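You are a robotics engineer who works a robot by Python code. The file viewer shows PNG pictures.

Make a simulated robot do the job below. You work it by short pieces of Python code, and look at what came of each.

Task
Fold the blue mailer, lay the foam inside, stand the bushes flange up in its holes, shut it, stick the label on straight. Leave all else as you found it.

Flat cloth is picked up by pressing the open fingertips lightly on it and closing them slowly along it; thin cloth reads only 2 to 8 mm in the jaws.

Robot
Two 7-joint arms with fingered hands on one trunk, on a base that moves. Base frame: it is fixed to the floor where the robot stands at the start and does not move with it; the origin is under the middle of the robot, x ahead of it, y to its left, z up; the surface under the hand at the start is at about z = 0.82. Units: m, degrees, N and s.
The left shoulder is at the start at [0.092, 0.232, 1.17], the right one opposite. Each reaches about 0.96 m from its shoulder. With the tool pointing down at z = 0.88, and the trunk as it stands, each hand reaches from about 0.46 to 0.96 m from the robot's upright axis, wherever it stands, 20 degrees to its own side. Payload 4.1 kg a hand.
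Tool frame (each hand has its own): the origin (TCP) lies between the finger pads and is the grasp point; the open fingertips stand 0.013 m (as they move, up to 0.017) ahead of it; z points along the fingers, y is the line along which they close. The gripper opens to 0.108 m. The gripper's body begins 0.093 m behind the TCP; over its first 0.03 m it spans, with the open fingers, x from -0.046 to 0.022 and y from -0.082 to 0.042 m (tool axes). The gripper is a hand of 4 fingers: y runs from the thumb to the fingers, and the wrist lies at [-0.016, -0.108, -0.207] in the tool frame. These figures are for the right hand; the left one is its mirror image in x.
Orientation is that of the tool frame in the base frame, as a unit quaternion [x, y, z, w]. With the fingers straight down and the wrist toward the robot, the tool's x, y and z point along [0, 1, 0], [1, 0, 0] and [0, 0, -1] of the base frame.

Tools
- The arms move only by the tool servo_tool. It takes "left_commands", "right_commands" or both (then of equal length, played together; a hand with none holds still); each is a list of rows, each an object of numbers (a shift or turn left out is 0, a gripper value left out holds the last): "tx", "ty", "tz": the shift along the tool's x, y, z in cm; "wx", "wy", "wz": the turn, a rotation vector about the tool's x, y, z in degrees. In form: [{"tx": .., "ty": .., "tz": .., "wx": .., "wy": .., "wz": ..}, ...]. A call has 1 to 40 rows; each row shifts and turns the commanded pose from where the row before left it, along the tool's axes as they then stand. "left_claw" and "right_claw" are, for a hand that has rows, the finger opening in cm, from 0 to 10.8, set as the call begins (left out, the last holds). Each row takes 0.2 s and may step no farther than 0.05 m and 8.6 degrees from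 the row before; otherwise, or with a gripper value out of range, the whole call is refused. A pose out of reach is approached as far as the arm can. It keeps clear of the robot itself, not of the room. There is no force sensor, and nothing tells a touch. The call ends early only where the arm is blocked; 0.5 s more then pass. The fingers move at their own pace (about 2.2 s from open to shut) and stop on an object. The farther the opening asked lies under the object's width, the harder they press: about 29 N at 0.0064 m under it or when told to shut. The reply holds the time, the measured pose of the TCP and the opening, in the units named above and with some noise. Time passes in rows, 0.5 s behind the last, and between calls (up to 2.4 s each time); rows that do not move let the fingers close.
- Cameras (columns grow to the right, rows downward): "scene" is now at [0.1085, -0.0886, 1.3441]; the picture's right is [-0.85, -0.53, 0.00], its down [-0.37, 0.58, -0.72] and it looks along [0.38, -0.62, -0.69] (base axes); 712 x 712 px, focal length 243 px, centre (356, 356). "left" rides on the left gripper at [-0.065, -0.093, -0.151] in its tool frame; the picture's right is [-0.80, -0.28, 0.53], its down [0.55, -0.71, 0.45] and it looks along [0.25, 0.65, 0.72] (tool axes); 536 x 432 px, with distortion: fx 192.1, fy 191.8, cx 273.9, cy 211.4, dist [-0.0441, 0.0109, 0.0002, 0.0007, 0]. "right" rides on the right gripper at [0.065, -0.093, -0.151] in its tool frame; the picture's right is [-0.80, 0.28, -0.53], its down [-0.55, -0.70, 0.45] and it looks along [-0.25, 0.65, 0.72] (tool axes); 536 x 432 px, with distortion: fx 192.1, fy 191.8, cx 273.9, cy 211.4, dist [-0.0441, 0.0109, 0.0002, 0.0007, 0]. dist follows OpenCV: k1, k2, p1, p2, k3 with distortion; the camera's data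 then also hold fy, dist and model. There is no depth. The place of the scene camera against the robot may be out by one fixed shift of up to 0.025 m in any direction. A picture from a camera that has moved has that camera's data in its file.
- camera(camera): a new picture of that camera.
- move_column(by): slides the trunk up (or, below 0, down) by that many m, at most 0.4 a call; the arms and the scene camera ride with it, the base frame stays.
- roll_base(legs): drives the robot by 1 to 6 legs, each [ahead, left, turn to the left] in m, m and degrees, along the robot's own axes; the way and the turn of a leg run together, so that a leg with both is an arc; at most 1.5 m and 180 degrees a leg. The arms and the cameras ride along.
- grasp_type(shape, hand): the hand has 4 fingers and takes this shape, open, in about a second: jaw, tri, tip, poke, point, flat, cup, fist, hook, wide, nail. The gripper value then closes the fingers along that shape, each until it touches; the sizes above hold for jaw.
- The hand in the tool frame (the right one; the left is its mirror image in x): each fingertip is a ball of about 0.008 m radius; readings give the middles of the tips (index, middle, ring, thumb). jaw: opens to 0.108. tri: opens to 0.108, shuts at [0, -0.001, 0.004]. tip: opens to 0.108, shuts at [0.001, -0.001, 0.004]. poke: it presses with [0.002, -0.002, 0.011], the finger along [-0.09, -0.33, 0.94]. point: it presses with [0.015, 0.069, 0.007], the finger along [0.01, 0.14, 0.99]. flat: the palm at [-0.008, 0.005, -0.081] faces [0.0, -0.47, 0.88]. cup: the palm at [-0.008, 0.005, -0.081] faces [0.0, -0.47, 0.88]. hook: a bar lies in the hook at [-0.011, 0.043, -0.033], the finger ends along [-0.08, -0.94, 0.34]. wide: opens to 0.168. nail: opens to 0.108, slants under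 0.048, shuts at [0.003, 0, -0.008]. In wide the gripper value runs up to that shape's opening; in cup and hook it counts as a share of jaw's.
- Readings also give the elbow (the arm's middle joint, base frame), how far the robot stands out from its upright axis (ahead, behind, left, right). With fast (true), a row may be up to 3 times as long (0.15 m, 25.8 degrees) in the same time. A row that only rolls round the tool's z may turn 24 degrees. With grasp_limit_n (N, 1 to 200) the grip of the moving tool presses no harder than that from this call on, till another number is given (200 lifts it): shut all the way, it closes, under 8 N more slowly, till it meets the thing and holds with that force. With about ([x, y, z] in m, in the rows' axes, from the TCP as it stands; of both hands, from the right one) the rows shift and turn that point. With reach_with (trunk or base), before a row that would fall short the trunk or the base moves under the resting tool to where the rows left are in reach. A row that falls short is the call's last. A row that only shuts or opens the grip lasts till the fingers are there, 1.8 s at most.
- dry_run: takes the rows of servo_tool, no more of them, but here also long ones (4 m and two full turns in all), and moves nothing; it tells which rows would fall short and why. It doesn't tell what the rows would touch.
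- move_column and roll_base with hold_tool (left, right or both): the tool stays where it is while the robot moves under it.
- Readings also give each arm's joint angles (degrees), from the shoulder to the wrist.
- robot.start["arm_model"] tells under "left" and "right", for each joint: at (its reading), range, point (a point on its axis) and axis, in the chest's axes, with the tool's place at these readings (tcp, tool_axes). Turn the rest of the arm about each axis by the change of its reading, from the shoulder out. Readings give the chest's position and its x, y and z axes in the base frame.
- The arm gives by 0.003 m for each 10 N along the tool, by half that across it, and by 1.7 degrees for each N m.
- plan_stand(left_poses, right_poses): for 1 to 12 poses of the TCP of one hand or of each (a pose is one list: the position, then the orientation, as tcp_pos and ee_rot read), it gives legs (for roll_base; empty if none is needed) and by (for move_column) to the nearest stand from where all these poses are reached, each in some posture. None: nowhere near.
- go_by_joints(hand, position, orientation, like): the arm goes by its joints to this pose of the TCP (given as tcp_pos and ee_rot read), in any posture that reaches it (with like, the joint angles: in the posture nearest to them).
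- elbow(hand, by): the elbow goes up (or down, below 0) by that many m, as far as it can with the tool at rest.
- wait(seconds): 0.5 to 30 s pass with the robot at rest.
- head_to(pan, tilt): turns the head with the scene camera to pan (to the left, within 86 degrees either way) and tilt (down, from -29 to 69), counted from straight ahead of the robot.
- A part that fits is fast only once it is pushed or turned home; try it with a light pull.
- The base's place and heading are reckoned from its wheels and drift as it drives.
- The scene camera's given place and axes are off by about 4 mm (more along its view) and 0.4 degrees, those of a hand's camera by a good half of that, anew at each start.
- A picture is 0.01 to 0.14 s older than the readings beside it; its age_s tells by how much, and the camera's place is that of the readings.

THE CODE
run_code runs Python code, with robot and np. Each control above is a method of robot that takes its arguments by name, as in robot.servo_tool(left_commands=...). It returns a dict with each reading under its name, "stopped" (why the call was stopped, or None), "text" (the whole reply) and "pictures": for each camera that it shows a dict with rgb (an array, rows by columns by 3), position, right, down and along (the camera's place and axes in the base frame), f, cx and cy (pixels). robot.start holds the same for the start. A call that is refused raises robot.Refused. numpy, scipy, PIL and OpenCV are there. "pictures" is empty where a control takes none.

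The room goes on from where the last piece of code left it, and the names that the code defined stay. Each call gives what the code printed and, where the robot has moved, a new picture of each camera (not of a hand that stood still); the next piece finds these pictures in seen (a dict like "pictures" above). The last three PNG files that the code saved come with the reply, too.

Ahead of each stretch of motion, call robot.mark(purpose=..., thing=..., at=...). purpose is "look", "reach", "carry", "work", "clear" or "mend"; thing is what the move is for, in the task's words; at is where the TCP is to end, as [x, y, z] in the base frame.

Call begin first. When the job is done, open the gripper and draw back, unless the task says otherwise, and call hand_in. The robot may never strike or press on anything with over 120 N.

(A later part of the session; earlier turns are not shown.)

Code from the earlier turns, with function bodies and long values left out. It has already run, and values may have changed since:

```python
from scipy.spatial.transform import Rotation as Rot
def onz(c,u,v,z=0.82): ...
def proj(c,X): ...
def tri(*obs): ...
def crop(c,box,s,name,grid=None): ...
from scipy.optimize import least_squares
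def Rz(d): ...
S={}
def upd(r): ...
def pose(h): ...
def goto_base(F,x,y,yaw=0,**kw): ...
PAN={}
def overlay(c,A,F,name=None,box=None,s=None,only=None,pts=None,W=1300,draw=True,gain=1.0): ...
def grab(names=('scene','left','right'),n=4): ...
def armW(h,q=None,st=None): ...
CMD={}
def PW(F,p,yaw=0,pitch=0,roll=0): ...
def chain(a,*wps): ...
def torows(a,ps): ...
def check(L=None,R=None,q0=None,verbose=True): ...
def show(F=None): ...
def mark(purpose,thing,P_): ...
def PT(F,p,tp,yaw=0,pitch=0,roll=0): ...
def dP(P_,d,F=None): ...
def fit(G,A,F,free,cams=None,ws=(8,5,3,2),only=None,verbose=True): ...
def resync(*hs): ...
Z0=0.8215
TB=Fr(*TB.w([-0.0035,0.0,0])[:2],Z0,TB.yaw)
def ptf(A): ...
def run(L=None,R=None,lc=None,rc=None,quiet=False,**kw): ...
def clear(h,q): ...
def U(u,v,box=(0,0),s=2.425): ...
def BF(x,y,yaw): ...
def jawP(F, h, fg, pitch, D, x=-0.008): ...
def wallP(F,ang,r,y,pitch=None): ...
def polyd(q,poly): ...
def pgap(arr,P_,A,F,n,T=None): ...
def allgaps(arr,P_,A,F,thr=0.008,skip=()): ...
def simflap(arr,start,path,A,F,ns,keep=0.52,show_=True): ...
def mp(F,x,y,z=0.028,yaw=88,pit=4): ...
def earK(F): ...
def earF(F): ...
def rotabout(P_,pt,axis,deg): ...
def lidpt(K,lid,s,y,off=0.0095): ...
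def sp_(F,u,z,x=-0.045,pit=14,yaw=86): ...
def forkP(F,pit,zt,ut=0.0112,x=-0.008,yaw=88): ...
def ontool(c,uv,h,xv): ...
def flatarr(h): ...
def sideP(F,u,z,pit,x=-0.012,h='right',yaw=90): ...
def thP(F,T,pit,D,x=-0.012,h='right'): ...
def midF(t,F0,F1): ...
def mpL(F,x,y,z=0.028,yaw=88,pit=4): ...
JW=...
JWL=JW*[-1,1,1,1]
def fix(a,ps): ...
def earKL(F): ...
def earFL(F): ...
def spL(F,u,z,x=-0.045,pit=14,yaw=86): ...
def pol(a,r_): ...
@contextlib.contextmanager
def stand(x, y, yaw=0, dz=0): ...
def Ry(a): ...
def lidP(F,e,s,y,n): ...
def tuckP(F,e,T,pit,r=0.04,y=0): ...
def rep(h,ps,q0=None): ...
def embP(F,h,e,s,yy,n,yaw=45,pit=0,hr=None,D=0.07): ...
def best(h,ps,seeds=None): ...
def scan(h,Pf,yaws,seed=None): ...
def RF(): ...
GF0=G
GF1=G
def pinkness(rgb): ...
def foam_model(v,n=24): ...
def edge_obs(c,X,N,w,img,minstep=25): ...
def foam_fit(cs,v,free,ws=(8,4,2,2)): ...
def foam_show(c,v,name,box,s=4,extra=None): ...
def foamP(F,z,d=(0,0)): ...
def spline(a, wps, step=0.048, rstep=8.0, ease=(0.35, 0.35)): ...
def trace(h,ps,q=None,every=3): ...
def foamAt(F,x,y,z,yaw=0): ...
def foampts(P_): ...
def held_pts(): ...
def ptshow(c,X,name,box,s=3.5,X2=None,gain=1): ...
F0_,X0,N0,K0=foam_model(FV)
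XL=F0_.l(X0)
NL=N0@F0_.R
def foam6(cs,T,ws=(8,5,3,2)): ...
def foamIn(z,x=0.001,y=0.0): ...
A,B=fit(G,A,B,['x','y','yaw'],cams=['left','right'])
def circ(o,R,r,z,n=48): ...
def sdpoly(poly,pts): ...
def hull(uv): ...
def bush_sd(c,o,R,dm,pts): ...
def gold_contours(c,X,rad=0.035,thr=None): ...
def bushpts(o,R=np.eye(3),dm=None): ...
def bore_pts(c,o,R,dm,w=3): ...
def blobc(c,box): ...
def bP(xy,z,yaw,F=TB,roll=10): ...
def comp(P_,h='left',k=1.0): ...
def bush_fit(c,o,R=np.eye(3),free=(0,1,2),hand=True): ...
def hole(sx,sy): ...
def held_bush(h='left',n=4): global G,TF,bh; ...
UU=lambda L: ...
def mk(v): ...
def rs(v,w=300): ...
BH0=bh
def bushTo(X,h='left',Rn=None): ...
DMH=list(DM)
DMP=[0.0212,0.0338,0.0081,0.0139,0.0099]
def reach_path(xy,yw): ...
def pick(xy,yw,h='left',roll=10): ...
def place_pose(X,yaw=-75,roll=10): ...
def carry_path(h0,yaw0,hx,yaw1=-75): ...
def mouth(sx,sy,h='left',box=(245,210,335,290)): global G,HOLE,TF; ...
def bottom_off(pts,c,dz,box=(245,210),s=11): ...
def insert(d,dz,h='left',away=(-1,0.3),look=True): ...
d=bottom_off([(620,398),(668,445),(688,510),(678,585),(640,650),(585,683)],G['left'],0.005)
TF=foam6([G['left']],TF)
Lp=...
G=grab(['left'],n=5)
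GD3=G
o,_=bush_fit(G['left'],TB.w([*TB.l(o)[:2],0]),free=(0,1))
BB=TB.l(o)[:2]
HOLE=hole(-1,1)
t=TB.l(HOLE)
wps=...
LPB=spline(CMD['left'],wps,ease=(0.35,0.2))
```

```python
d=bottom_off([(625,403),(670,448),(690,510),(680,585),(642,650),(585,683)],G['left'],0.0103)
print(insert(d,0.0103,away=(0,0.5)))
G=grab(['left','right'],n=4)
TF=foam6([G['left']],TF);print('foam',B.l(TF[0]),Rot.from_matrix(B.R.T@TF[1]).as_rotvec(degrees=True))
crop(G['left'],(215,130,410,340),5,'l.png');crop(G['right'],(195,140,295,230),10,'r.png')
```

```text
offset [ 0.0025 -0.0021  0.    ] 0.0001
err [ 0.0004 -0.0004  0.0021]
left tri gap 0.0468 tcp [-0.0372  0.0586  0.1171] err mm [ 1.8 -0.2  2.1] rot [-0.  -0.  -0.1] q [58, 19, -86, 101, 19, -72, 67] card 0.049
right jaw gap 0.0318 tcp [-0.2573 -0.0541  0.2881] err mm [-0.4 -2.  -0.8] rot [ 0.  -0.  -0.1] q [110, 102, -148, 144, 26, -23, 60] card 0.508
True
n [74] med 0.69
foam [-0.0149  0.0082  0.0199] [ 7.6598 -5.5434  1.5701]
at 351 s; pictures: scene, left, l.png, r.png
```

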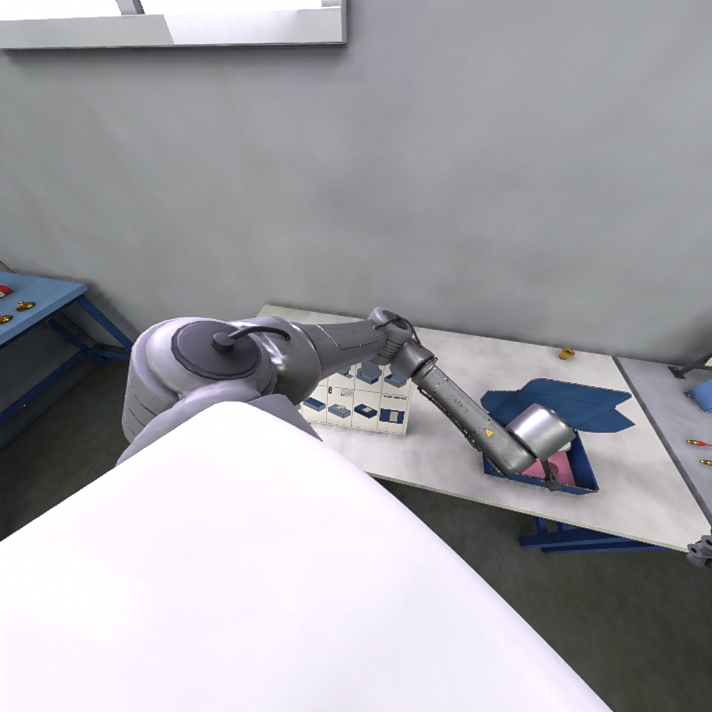

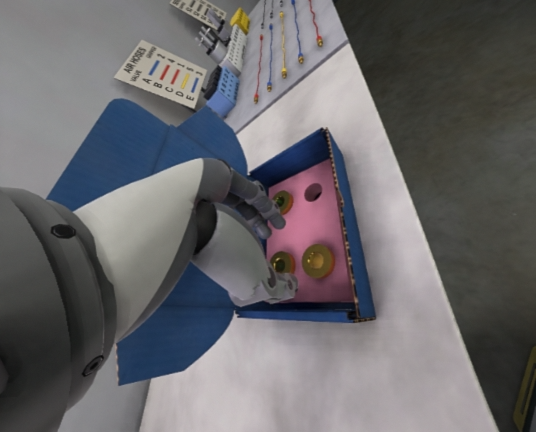

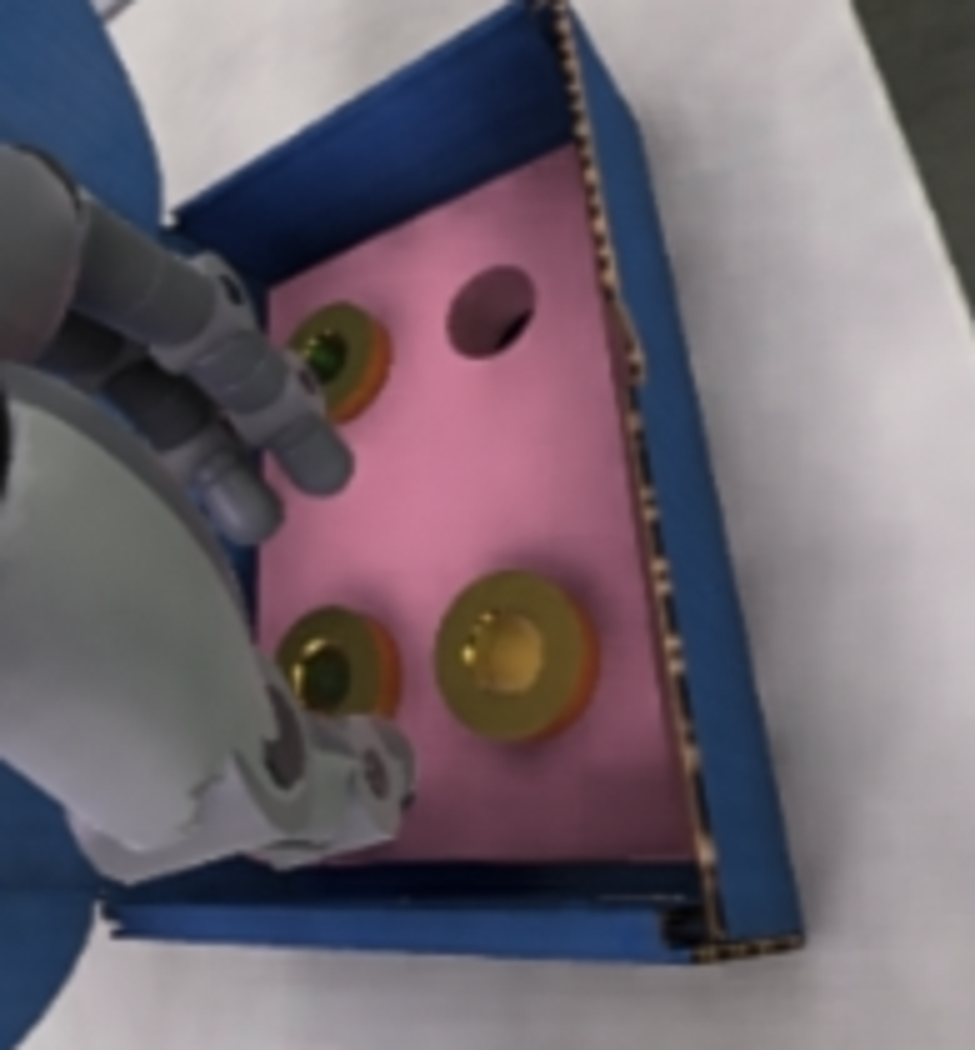

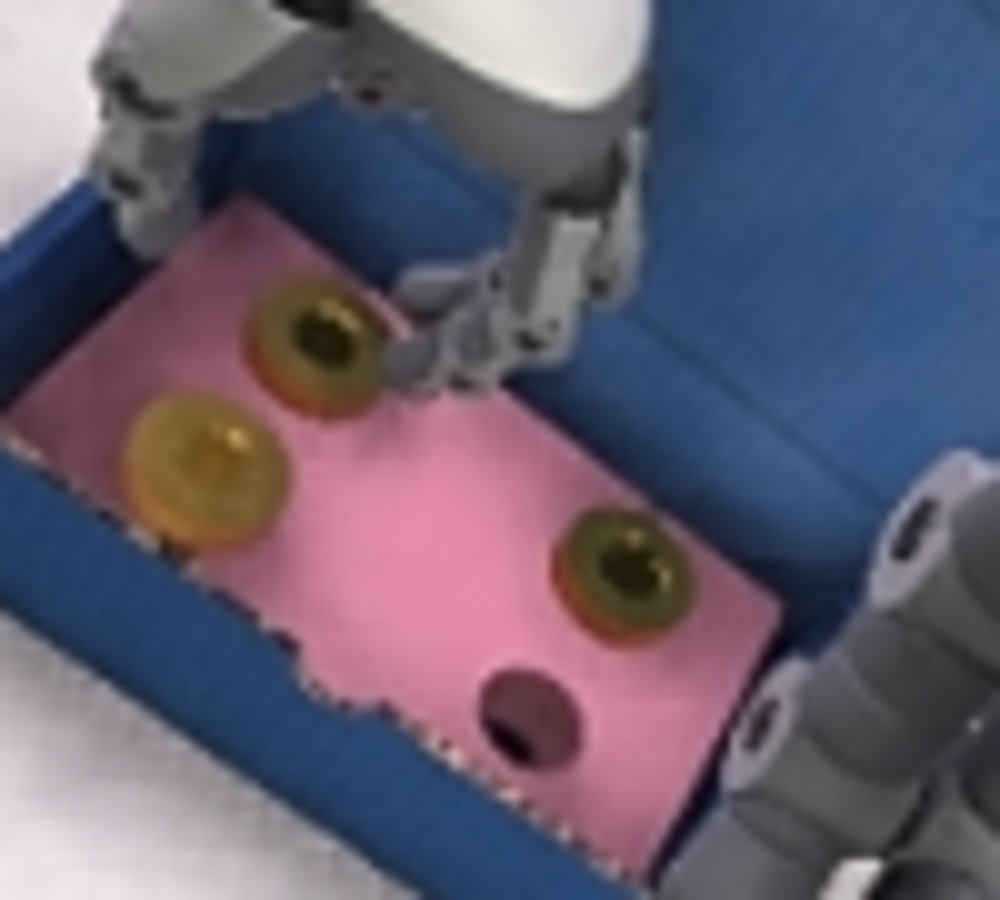

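```python
TF=(B.w([-0.0064,0.0009,0.0035]),B.R@Rz(-0.8));FOAMREL=(B.l(TF[0]),B.R.T@TF[1])
for c in(GF0['left'],GF1['left'],GD3['left']):
    uv=proj(c,TB.w([0.29,-0.26,0.02]))[0];pts=gold_contours(c,TB.w([0.29,-0.26,0.02]));print(uv.round(1),pts.mean(0).round(1))
o1,_=tri(*[(c,*gold_contours(c,TB.w([0.29,-0.26,0.02])).mean(0)) for c in(GF0['left'],GF0['scene'])]);print(TB.l(o1))
print(TB.l(onz(GF0['left'],*gold_contours(GF0['left'],TB.w([0.29,-0.26,0.02])).mean(0),Z0+0.02)))
BD=np.array([0.29,-0.265])
for st in[(-0.62,-0.2,22,0),(-0.60,-0.2,25,0),(-0.62,-0.2,25,-0.07),(-0.64,-0.17,22,-0.12),(-0.62,-0.15,30,-0.07)]:
    with stand(*st):
        print(st,[scan('right',lambda y:bP(BD,0.03,y,roll=-10),[y],seed=[60,60,-100,70,10,-30,60]) for y in(20,35,50,65)])
        print('    ',[scan('right',lambda y:bP(TB.l(hole(-1,-1))[:2],0.042,y,roll=-10),[y],seed=[80,80,-130,130,10,-30,60]) for y in(45,68,85)])
```

```text
[241.3 164.3] [240.9 163.1]
[233.8 100.1] [233.7  99.9]
[245.9  57.2] [245.5  57. ]
[ 0.282  -0.2504  0.034 ]
[ 0.2928 -0.2715  0.02  ]
(-0.62, -0.2, 22, 0) [(20, np.float64(0.54), np.float64(0.006), 42, 44), (35, np.float64(0.569), np.float64(0.011), 43, 45), (50, np.float64(0.603), np.float64(0.019), 11, 17), None]
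     [(45, np.float64(0.336), np.float64(0.446), 24, 119), (68, np.float64(0.33), np.float64(0.431), 24, 119), (85, np.float64(0.33), np.float64(0.414), 25, 118)]
(-0.6, -0.2, 25, 0) [(20, np.float64(0.54), np.float64(0.006), 55, 57), (35, np.float64(0.569), np.float64(0.011), 54, 57), (50, np.float64(0.603), np.float64(0.019), 21, 51), (65, np.float64(0.611), np.float64(0.028), 26, 28)]
     [(45, np.float64(0.336), np.float64(0.426), 21, 122), (68, np.float64(0.331), np.float64(0.408), 21, 122), (85, np.float64(0.33), np.float64(0.39), 22, 121)]
(-0.62, -0.2, 25, -0.07) [(20, np.float64(0.54), np.float64(0.006), 61, 63), (35, np.float64(0.569), np.float64(0.011), 54, 63), (50, np.float64(0.603), np.float64(0.019), 10, 56), (65, np.float64(0.611), np.float64(0.028), 27, 35)]
     [(45, np.float64(0.336), np.float64(0.4), 12, 131), (68, np.float64(0.331), np.float64(0.393), 12, 131), (85, np.float64(0.33), np.float64(0.383), 13, 130)]
(-0.64, -0.17, 22, -0.12) [(20, np.float64(0.54), np.float64(0.006), 59, 61), (35, np.float64(0.569), np.float64(0.011), 53, 61), (50, np.float64(0.603), np.float64(0.019), 14, 42), (65, np.float64(0.611), np.float64(0.028), 18, 20)]
     [(45, np.float64(0.336), np.float64(0.408), 6, 137), (68, np.float64(0.33), np.float64(0.41), 6, 137), (85, np.float64(0.33), np.float64(0.407), 9, 134)]
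(-0.62, -0.15, 30, -0.07) [(20, np.float64(0.54), np.float64(0.006), 61, 70), (35, np.float64(0.569), np.float64(0.011), 52, 70), (50, np.float64(0.603), np.float64(0.019), 20, 60), (65, np.float64(0.611), np.float64(0.028), 33, 44)]
     [(45, np.float64(0.337), np.float64(0.402), 5, 138), (68, np.float64(0.331), np.float64(0.394), 6, 137), (85, np.float64(0.331), np.float64(0.386), 8, 135)]
at 351 s; pictures: none, as the robot has not moved
```

```python
t=TB.l(CMD['left'][0])
Lt=PW(RF(),[0.54,0.26,0.335],-35)
Lp=spline(CMD['left'],[dP(CMD['left'],[-0.01,0.01,0.11]),(RF().w([0.56,0.04,0.325]),Lt[1]),Lt]);q=check(L=Lp)
print([g for g in [allgaps(JWL,p,A,B,0.02) for p in Lp] if g])
cur=TB.l([*S['robot x, y, heading'][:2],Z0]);h0=S['robot x, y, heading'][2]-TB.yaw
qs={'left':q['left'],'right':S['right_joint angles']}
for t in np.linspace(0,1,7):
    x,y,yw=cur[0]+(-0.60-cur[0])*t-0.08*4*t*(1-t),cur[1]+(-0.2-cur[1])*t,h0+(25-h0)*t
    with stand(x,y,yw):
        print(round(t,2),[(TB.l(armW(h,qs[h])[0]).round(2),np.round(clear(h,qs[h]),3)) for h in('left','right')])
```

```text
left n 13 err 0.000 margin 7 card 0.053 wall 0.306 table 0.186 q [ 52.  85. -57. 136.  64. -51.  38.]
arm-arm 0.125 at 2
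[]
0.0 [(array([-0.  ,  0.35,  0.34]), array([0.071, 0.306, 0.385])), (array([-0.4 , -0.08,  0.29]), array([0.508, 0.693, 0.346]))]
0.17 [(array([-0.04,  0.34,  0.34]), array([0.076, 0.342, 0.385])), (array([-0.37, -0.14,  0.29]), array([0.535, 0.656, 0.341]))]
0.33 [(array([-0.08,  0.34,  0.34]), array([0.096, 0.378, 0.385])), (array([-0.32, -0.19,  0.29]), array([0.553, 0.609, 0.339]))]
0.5 [(array([-0.12,  0.33,  0.34]), array([0.114, 0.414, 0.385])), (array([-0.27, -0.23,  0.29]), array([0.561, 0.556, 0.339]))]
0.67 [(array([-0.16,  0.32,  0.34]), array([0.137, 0.449, 0.385])), (array([-0.21, -0.26,  0.29]), array([0.565, 0.497, 0.339]))]
0.83 [(array([-0.19,  0.3 ,  0.34]), array([0.164, 0.482, 0.385])), (array([-0.14, -0.28,  0.29]), array([0.567, 0.436, 0.339]))]
1.0 [(array([-0.22,  0.26,  0.34]), array([0.193, 0.511, 0.385])), (array([-0.07, -0.3 ,  0.29]), array([0.57 , 0.372, 0.339]))]
at 351 s; pictures: none, as the robot has not moved
```

```python
mark('clear','bush',Lt)
run(L=Lp,quiet=True)
mark('reach','bush',TB.w([*BD,0.03]))
r=goto_base(TB,-0.60,-0.2,25);print(r['stopped'])
upd(robot.head_to(pan=0,tilt=55))
upd(robot.grasp_type(shape='tri',hand='right'))
resync();show(TB);print(TB.l([*S['robot x, y, heading'][:2],Z0]),S['robot x, y, heading'][2]-TB.yaw)
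G=grab(n=5)
for k in('scene','left'): fit(G,A,B,['x','y','yaw'],cams=[k],ws=(12,8,5,3,2))
A,B=fit(G,A,B,['x','y','yaw'],ws=(12,8,5,3,2))
overlay(G['scene'],A,B,'s.png',box=(230,260,560,480),pts=TB.w(np.array([[*BD,0.034]])));overlay(G['left'],A,B,'l.png')
```

```text
None
left tri gap 0.0468 tcp [-0.2207  0.2684  0.3357] err mm [ 0.7 -0.2 -0.8] rot [0. 0. 0.] q [50, 84, -53, 136, 66, -53, 36] card 0.193
right tri gap 0.1075 tcp [-0.0656 -0.2945  0.2877] err mm [ 1.6 -0.4 -1.6] rot [0. 0. 0.] q [110, 102, -148, 144, 26, -23, 60] card 0.563
[-0.596  -0.2012  0.    ] 25.974973233008633
{'scene': (446, 0.56)} pose [-0.1443 -0.0416  0.    ] -0.52 z 0.8215 {'K': 87.0, 'lid': 6.0, 'dR': 23.5, 'eKR': 90.0, 'eKL': 90.0, 'T': 0.0, 'dL': 1.4, 'F': 84.0, 'eFL': 90.0, 'eFR': 90.0, 'oR': 89.0, 'rollR': 180.0, 'oL': 90.0, 'sL': 41.4, 'iL': 0.0, 'rollL': 180.0}
{'left': (338, 0.54)} pose [-0.1481 -0.0368  0.    ] -0.02 z 0.8215 {'K': 87.0, 'lid': 6.0, 'dR': 23.5, 'eKR': 90.0, 'eKL': 90.0, 'T': 0.0, 'dL': 1.4, 'F': 84.0, 'eFL': 90.0, 'eFR': 90.0, 'oR': 89.0, 'rollR': 180.0, 'oL': 90.0, 'sL': 41.4, 'iL': 0.0, 'rollL': 180.0}
{'scene': (493, 1.06), 'left': (313, 0.59), 'right': (352, 0.68)} pose [-0.1469 -0.0378  0.    ] -0.77 z 0.8215 {'K': 87.0, 'lid': 6.0, 'dR': 23.5, 'eKR': 90.0, 'eKL': 90.0, 'T': 0.0, 'dL': 1.4, 'F': 84.0, 'eFL': 90.0, 'eFR': 90.0, 'oR': 89.0, 'rollR': 180.0, 'oL': 90.0, 'sL': 41.4, 'iL': 0.0, 'rollL': 180.0}
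at 361 s; pictures: scene, right, left, s.png, l.png
```

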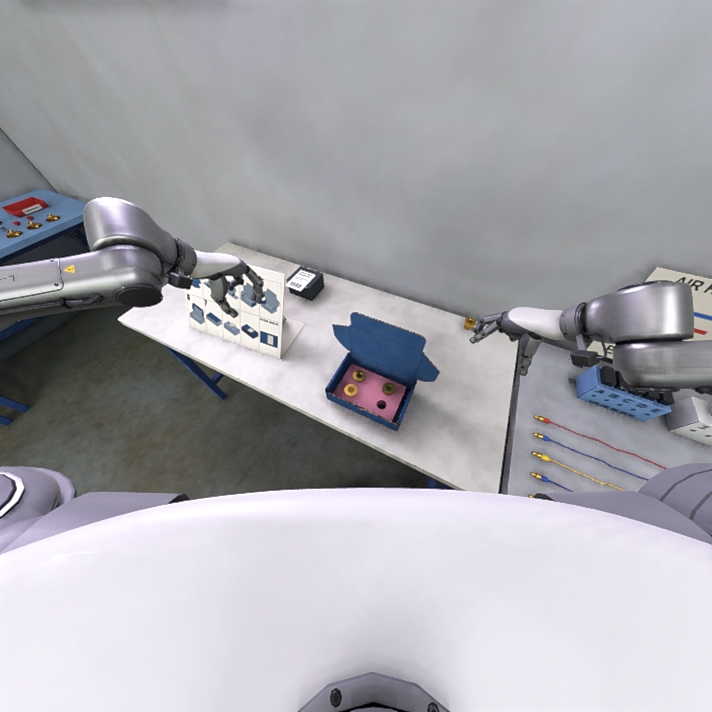

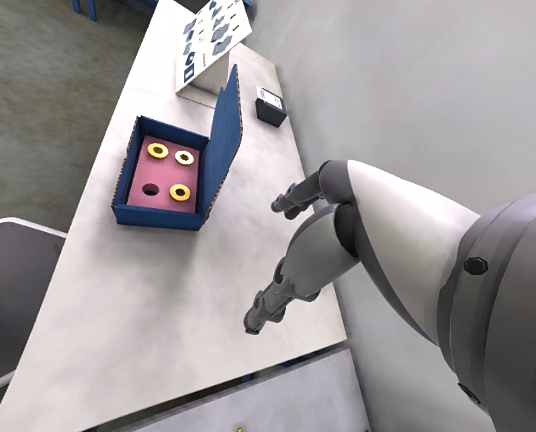

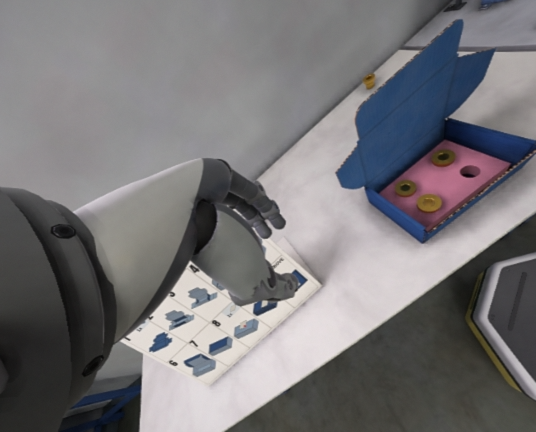

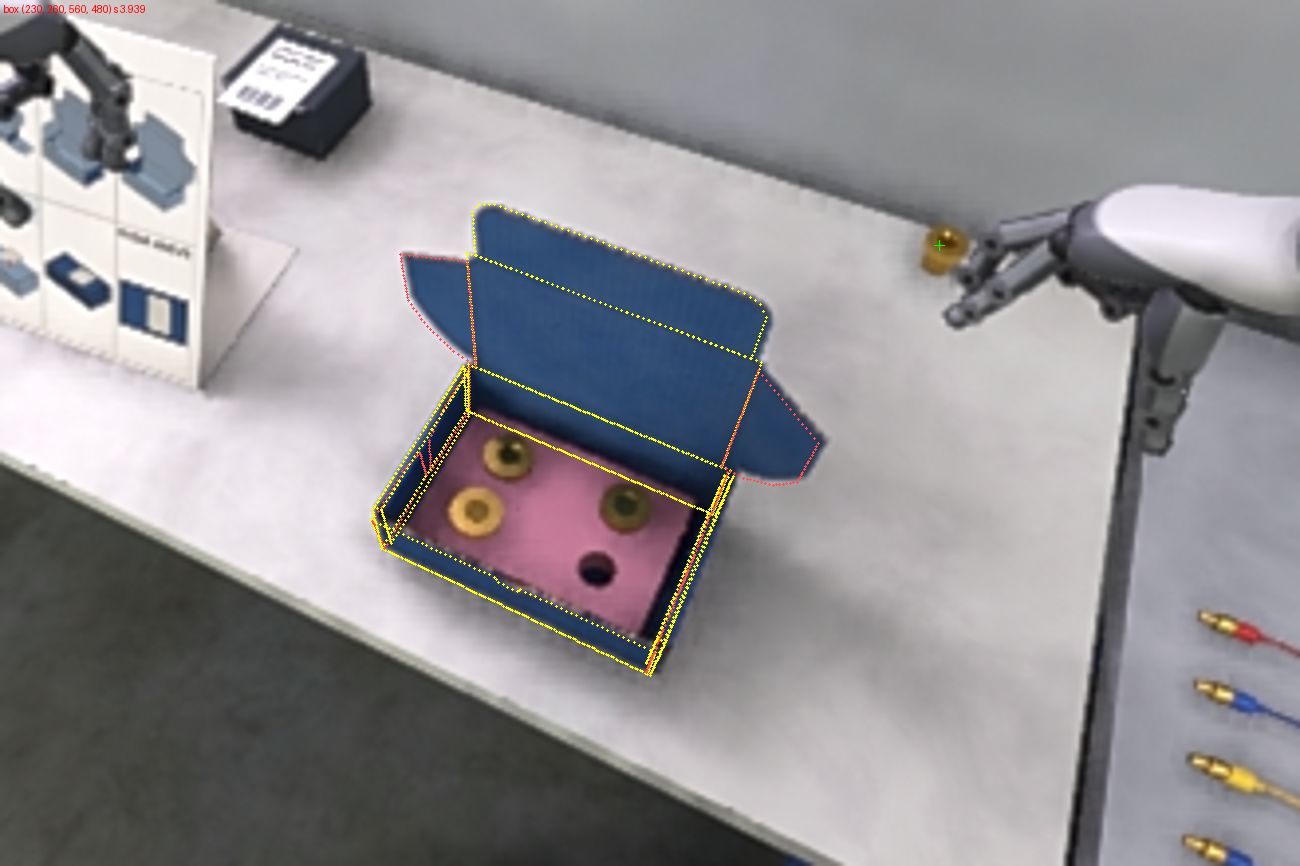

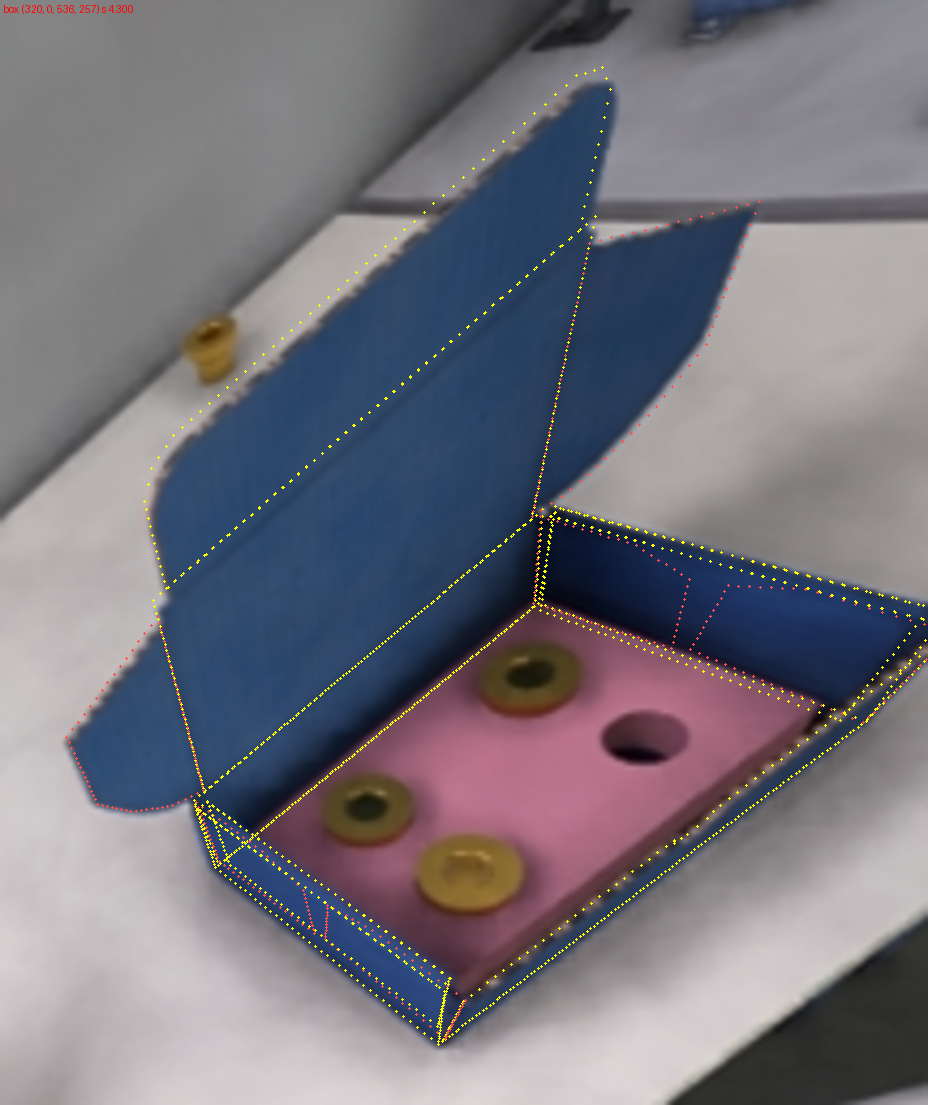

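```python
for n_ in('lid','T'):
    pl=PAN[n_]['poly'];pl[pl[:,0]>0.29,0]-=0.0035
PAN['T']['hp']=PAN['T']['hp']-[0.0035,0,0]
BD=TB.l(onz(G['left'],*gold_contours(G['left'],TB.w([0.29,-0.27,0.02])).mean(0),Z0+0.02))[:2];print(BD)
BD2=TB.l(onz(G['scene'],*U(945,243,(230,260),3.939),Z0+0.035))[:2];print(BD2);BD=(BD+BD2)/2
def bP(xy,z,yaw,F=TB,roll=10): return PT(F,[xy[0],xy[1],z],[0.001*np.sign(roll),0.0005,0.0037],yaw,0,roll)
Rp=spline(CMD['right'],[bP((0.12,-0.30),0.25,52,roll=-8),bP((BD[0]-0.025,BD[1]-0.005),0.17,45,roll=-10),bP((BD[0]-0.008,BD[1]),0.105,45,roll=-10)])
check(R=Rp+chain(Rp[-1],bP(BD,0.03,45,roll=-10)))
mark('reach','bush',TB.w([*BD,0.03]))
run(R=Rp,rc=6.0,quiet=True);show(TB)
DM=DMP
G=grab(['right'],n=5);o,_=bush_fit(G['right'],TB.w([*BD,0]),free=(0,1));o2,_=bush_fit(G['right'],o);print(TB.l(o),TB.l(o2))
wallpts=TB.w(np.array([[x,y,0] for x in(0.343,0.368) for y in np.arange(-0.44,-0.1,0.02)]))
ptshow(G['right'],bushpts(o),'r.png',(120,120,360,400),4,X2=wallpts)
```

```text
[ 0.2974 -0.2712]
[ 0.2946 -0.2687]
right n 13 err 0.000 margin 1 card 0.564 wall 0.013 table 0.084 q [  63.   49. -112.   57.   62.   -5.   39.]
arm-arm 0.493 at 0
left tri gap 0.0468 tcp [-0.2207  0.2686  0.3357] err mm [ 0.8 -0.  -0.8] rot [0. 0. 0.] q [50, 84, -53, 136, 66, -53, 37] card 0.193
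right tri gap 0.0607 tcp [ 0.2875 -0.2702  0.1078] err mm [ 1.  -1.  -0.7] rot [-0.2  0.  -0. ] q [72, 59, -117, 71, 47, -8, 56] card 0.590
bush fit 101 32 0.26
bush fit 101 32 0.25
[ 0.2946 -0.2659 -0.    ] [ 0.2938 -0.2659  0.0012]
at 364 s; pictures: scene, right, r.png
```

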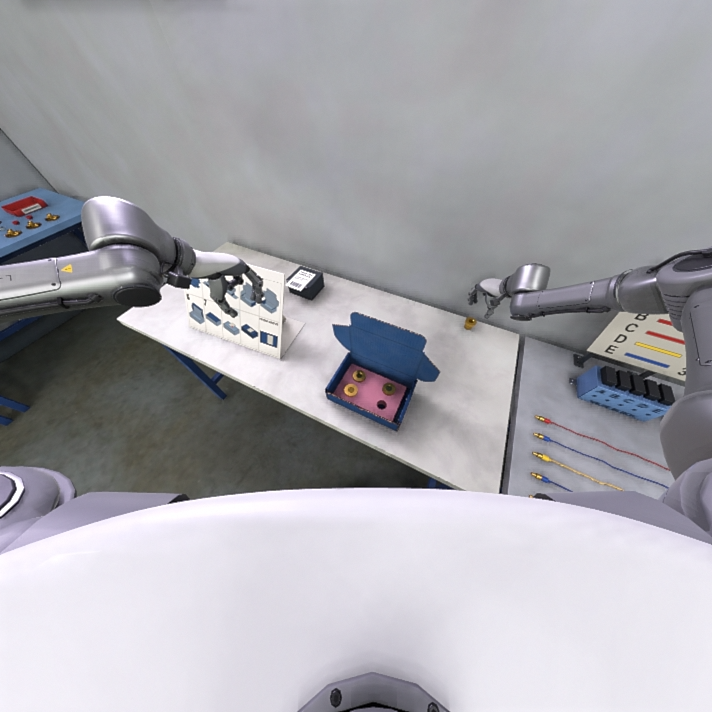

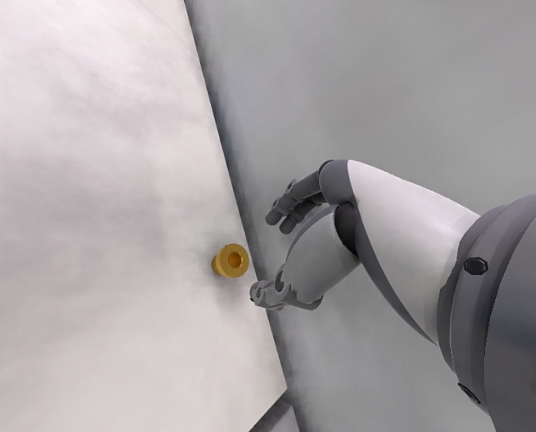

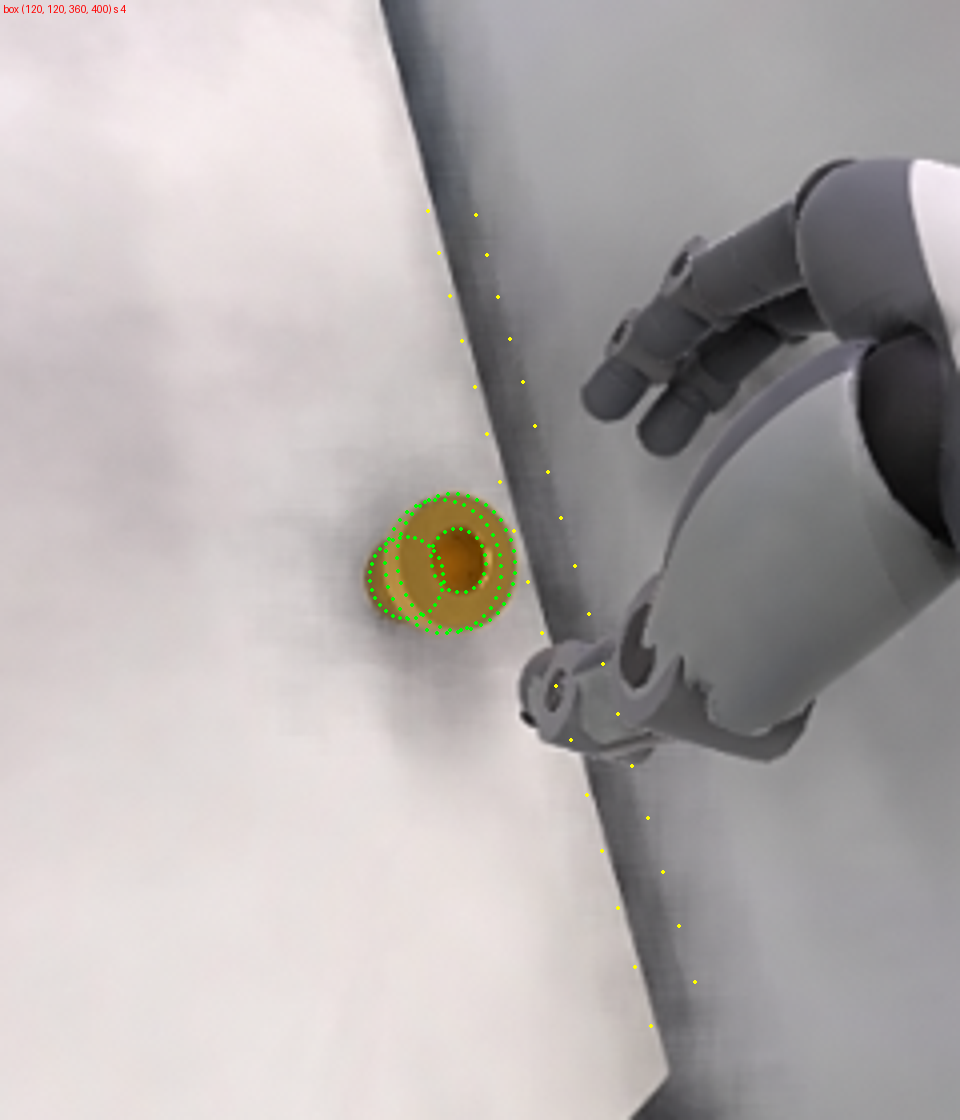

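```python
BD=TB.l((o+o2)/2)[:2]
TF=(B.w(FOAMREL[0]+[0.002,0,0]),B.R@FOAMREL[1])
Mx=np.diag([-1,1,1]);bh=(Mx@(BH0[0]+[0.0012,0,-0.0004]),Mx@BH0[1]@Mx)
HOLE=hole(-1,-1);t=TB.l(HOLE)
wps=[bP(BD-[0.005,0],0.08,45,roll=-10),bP((0.2,-0.29),0.15,47,roll=-10),bP((-0.02,-0.32),0.18,55,roll=-10),bP((-0.17,-0.25),0.17,62,roll=-10),bP((t[0]-0.003,t[1]-0.03),0.145,65,roll=-10),place_pose(HOLE+[0,0,0.009],65,-10)]
RPB=spline(bP(BD,0.03,45,roll=-10),wps,ease=(0.35,0.2));check(R=RPB+[place_pose(HOLE-[0,0,0.022],65,-10)])
print([(i,g) for i,g in enumerate(allgaps(JW,p,A,B,0.02) for p in RPB) if g])
Pg=pick(BD,45,'right',-10)
assert 0.029<S['right_finger_gap']<0.042
mark('carry','bush',HOLE)
run(R=RPB[:3],quiet=True);print(S['right_finger_gap'])
```

```text
right n 21 err 0.118 margin 1 card 0.334 wall 0.014 table 0.100 q [ 40.  44. -96. 125.  -5. -69.  69.]
arm-arm 0.305 at 16
[]
err [0.0015 0.0015 0.0009] [[0.314, -0.231, 0.03], [0.327, -0.242, 0.033], [0.27, -0.292, 0.033]]
0.0339
0.0339
at 369 s; pictures: scene, right
```

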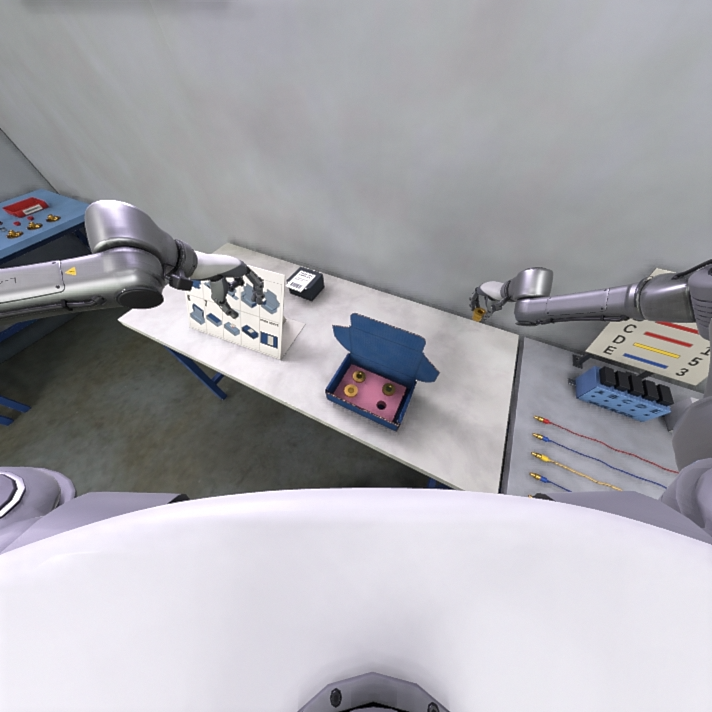

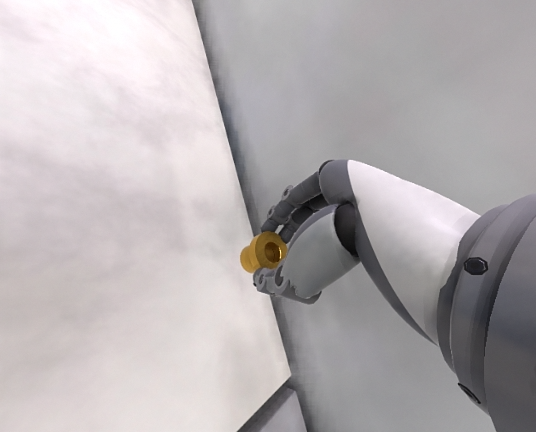

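```python
for z1,z2,y2,yw in[(0.10,0.125,-0.20,65),(0.08,0.122,-0.19,80),(0.10,0.125,-0.17,72)]:
    wps=[bP((0.15,-0.29),0.11,48,roll=-10),bP((-0.03,-0.295),z1,yw-12,roll=-10),bP((-0.14,-0.26),z1+0.005,yw-4,roll=-10),bP((-0.175,y2),z2,yw,roll=-10),bP((t[0],t[1]-0.015),0.118,yw,roll=-10),place_pose(HOLE+[0,0,0.009],yw,-10)]
    R2=spline(CMD['right'],wps,ease=(0.7,0.2));print(z1,z2,y2,yw);check(R=R2+[place_pose(HOLE-[0,0,0.022],yw,-10)])
    BUSH=np.array([[*(bh[0]+bh[1][:,2]*0.012),0.018]])
    print([(i,g) for i,g in enumerate(allgaps(np.vstack([JW,BUSH]),p,A,B,0.012) for p in R2) if g])
    print(robot.dry_run(right_commands=torows(CMD['right'],R2))['text'][:200])
```

```text
0.1 0.125 -0.2 65
right n 17 err 0.000 margin 1 card 0.335 wall 0.084 table 0.099 q [ 35.  43. -91. 124.  -6. -68.  64.]
arm-arm 0.309 at 13
[]
every row is in reach
right fingertips at the last pose, as now bent (base frame): [[0.246, -0.614, 0.896], [0.262, -0.626, 0.899], [0.247, -0.65, 0.976], [0.224, -0.66, 0.898]]
0.08 0.122 -0.19 80
right n 17 err 0.000 margin 3 card 0.335 wall 0.085 table 0.099 q [ 38.  47. -94. 124.  -2. -55.  54.]
arm-arm 0.306 at 13
[(11, {'oR': (11.2, 23), 'sR': (10.2, 23), 'iR': (10.2, 23)})]
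every row is in reach
right fingertips at the last pose, as now bent (base frame): [[0.239, -0.613, 0.895], [0.258, -0.621, 0.899], [0.249, -0.648, 0.975], [0.229, -0.663, 0.898]]
0.1 0.125 -0.17 72
right n 17 err 0.000 margin 3 card 0.335 wall 0.084 table 0.099 q [ 36.  45. -93. 124.  -4. -62.  60.]
arm-arm 0.307 at 13
[(9, {'dR': (11.9, 2)})]
every row is in reach
right fingertips at the last pose, as now bent (base frame): [[0.243, -0.614, 0.896], [0.26, -0.623, 0.899], [0.248, -0.649, 0.976], [0.226, -0.661, 0.899]]
at 369 s; pictures: scene
```

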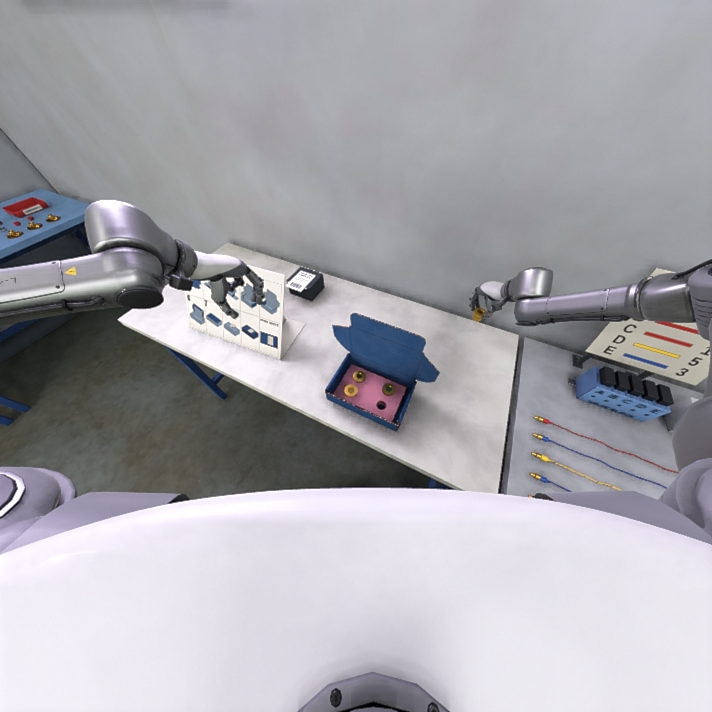

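```python
run(R=R2);DM=DMH
G=grab(['left','right'],n=4);c=G['right'];p,R=pose('right');oH,RH=p+R@bh[0],R@bh[1]
KEEP=(K0==3)|(K0>=4)
XLall,NLall=XL,NL;XL,NL=XLall[KEEP],NLall[KEEP]
TF=foam6([G['right'],G['left']],TF,ws=(5,4,3,2));print('foam',B.l(TF[0]),Rot.from_matrix(B.R.T@TF[1]).as_rotvec(degrees=True))
HOLE=hole(-1,-1);print('bush bottom rel hole',B.R.T@(oH-HOLE))
ptshow(c,bushpts(oH,RH)[::2],'r.png',(205,210,295,290),11,gain=1.3,X2=TF[0]+XL@TF[1].T)
uv=proj(G['left'],HOLE+[0,0,0.015])[0].astype(int);crop(G['left'],(uv[0]-30,uv[1]-28,uv[0]+30,uv[1]+28),14,'l.png')
```

```text
left tri gap 0.0468 tcp [-0.0786  0.3062  0.3364] err mm [ 0.   0.8 -0.1] rot [0. 0. 0.] q [50, 84, -53, 136, 65, -53, 37] card 0.193
right tri gap 0.0335 tcp [-0.0373 -0.0467  0.0803] err mm [-1.2  1.5  1. ] rot [-0.2 -0.1  0.1] q [46, 47, -100, 129, -4, -65, 68] card 0.339
n [46, 41] med 0.33
foam [-0.0012  0.0051  0.0015] [ 2.0356 -2.1055  0.6945]
bush bottom rel hole [-0.0046 -0.0008  0.0149]
at 373 s; pictures: scene, right, r.png, l.png
```

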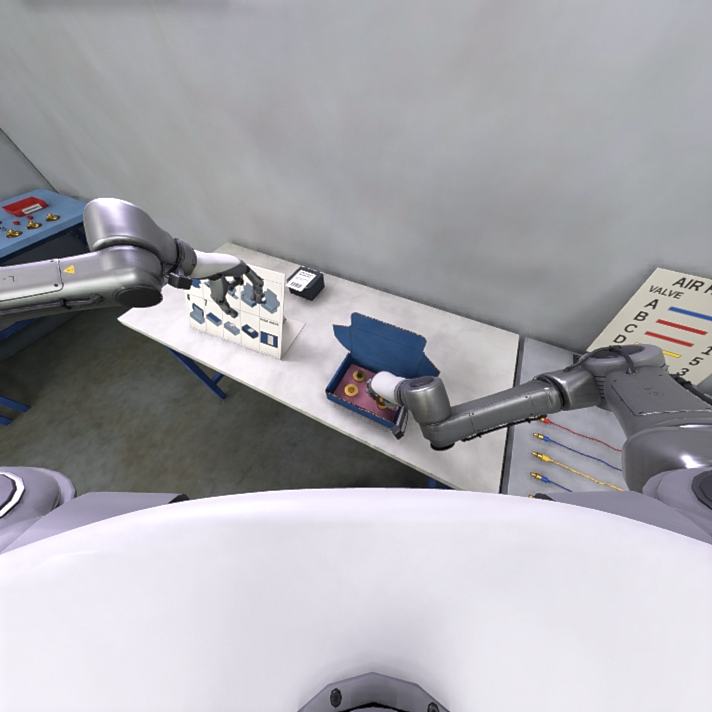

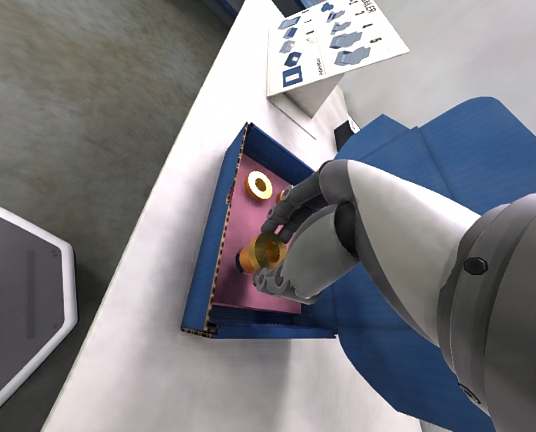

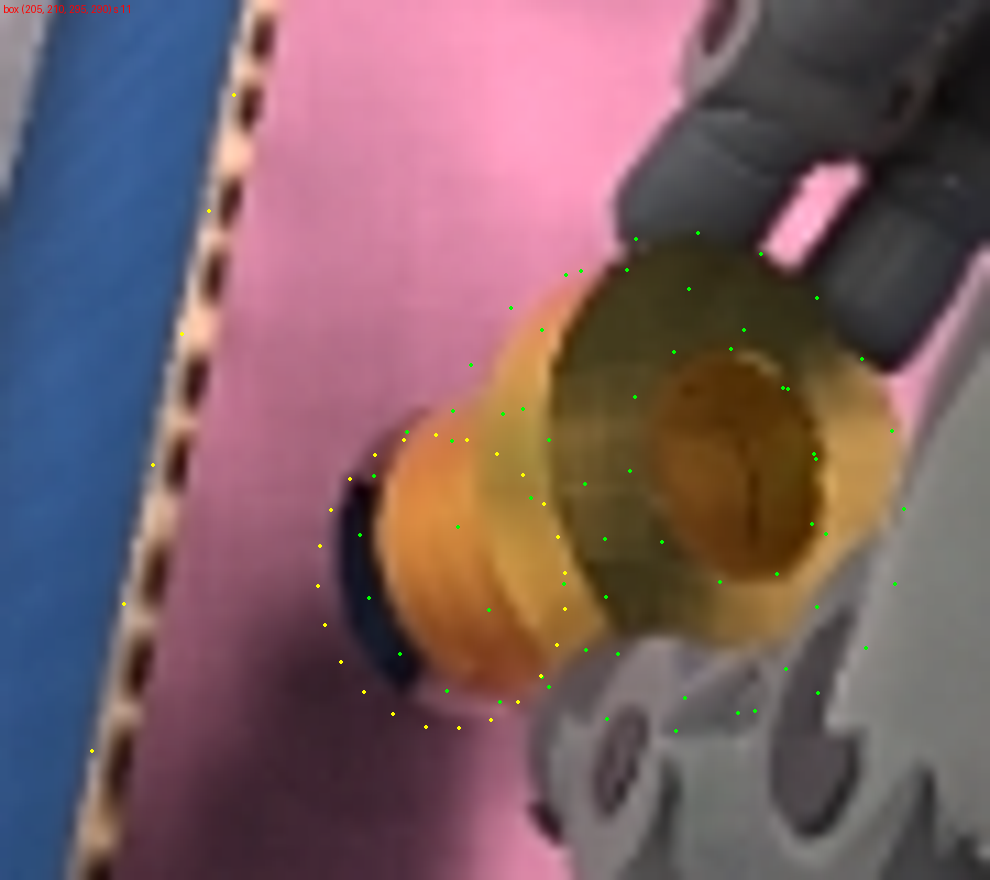

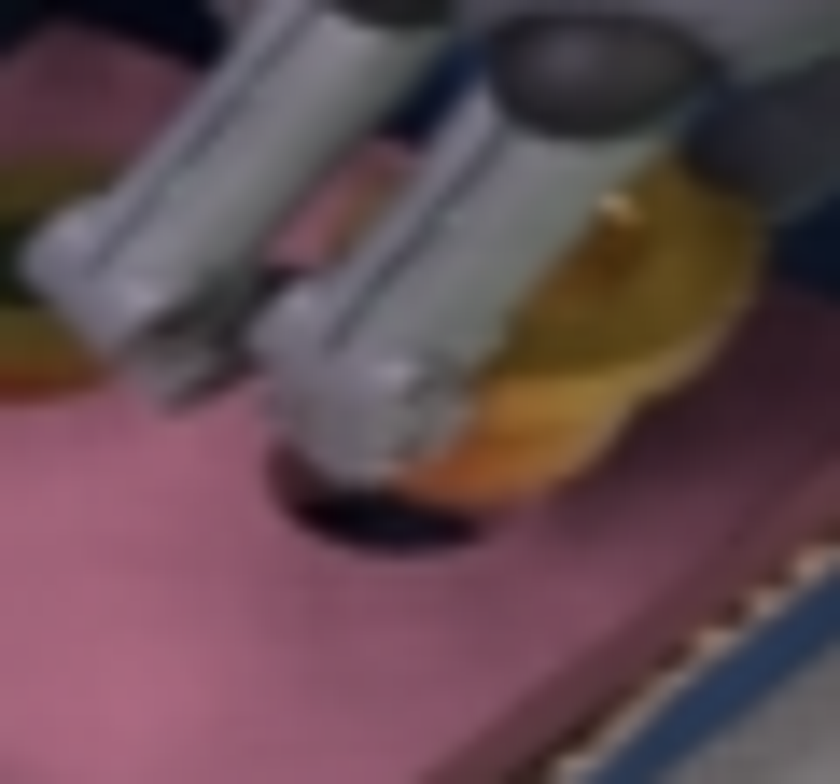

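```python
cR,cL=G['right'],G['left'];bl=(uv[0]-30,uv[1]-28)
def circfit(obs,X0,r,free=(0,1,2)):
    def mk(d): e=np.zeros(3);e[list(free)]=d;return X0+e
    s=least_squares(lambda d:np.concatenate([sdpoly(hull(proj(c,circ(mk(d),np.eye(3),r,0,96))),np.array([U(u,v,b,s_) for u,v in pts])) for c,b,s_,pts in obs]),np.zeros(len(free)),x_scale=0.01);print(np.abs(s.fun).max().round(2));return mk(s.x)
hR=(cR,(205,210),11,[(425,410),(385,437),(350,485),(333,545),(342,615),(385,675),(440,705)]);hL=(cL,bl,14,[(268,480),(300,527),(400,555),(490,535)])
bR=(cR,(205,210),11,[(440,412),(400,450),(377,520),(390,600),(430,665),(490,692)]);bL=(cL,bl,14,[(410,494),(490,505),(565,475)])
H1=circfit([hR],np.r_[HOLE[:2],Z0+0.034],0.0153,(0,1));b1=circfit([bR],oH,0.0144,(0,1));print('right only',B.l(H1),B.R.T@(b1-H1))
H2=circfit([hR,hL],H1,0.0153);b2=circfit([bR,bL],b1,0.0144);print('both',B.l(H2),B.R.T@(b2-H2))
```

```text
0.5
0.21
right only [-0.0316 -0.0464  0.034 ] [-0.0024 -0.0011  0.0105]
0.56
0.48
both [-0.0308 -0.0459  0.0324] [-0.0036 -0.0018  0.0126]
at 373 s; pictures: none, as the robot has not moved
```

```python
d=B.R@np.array([-0.003,-0.0014,0]);print(insert(d,0.0112,'right',away=(0,-0.3)))
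G=grab(n=4)
crop(G['right'],(160,120,360,340),5,'r.png');crop(G['left'],(380,110,536,250),7,'l.png')
```

```text
err [-0.0009  0.0029  0.0004]
left tri gap 0.0468 tcp [-0.0787  0.3062  0.3365] err mm [-0.1  0.8  0. ] rot [0. 0. 0.] q [50, 84, -53, 136, 65, -53, 37] card 0.193
right tri gap 0.0475 tcp [-0.0338 -0.0488  0.1165] err mm [-0.7  1.7  0.4] rot [-0.3 -0.2  0.2] q [49, 50, -99, 134, 0, -67, 68] card 0.347
True
at 378 s; pictures: scene, right, r.png, l.png
```

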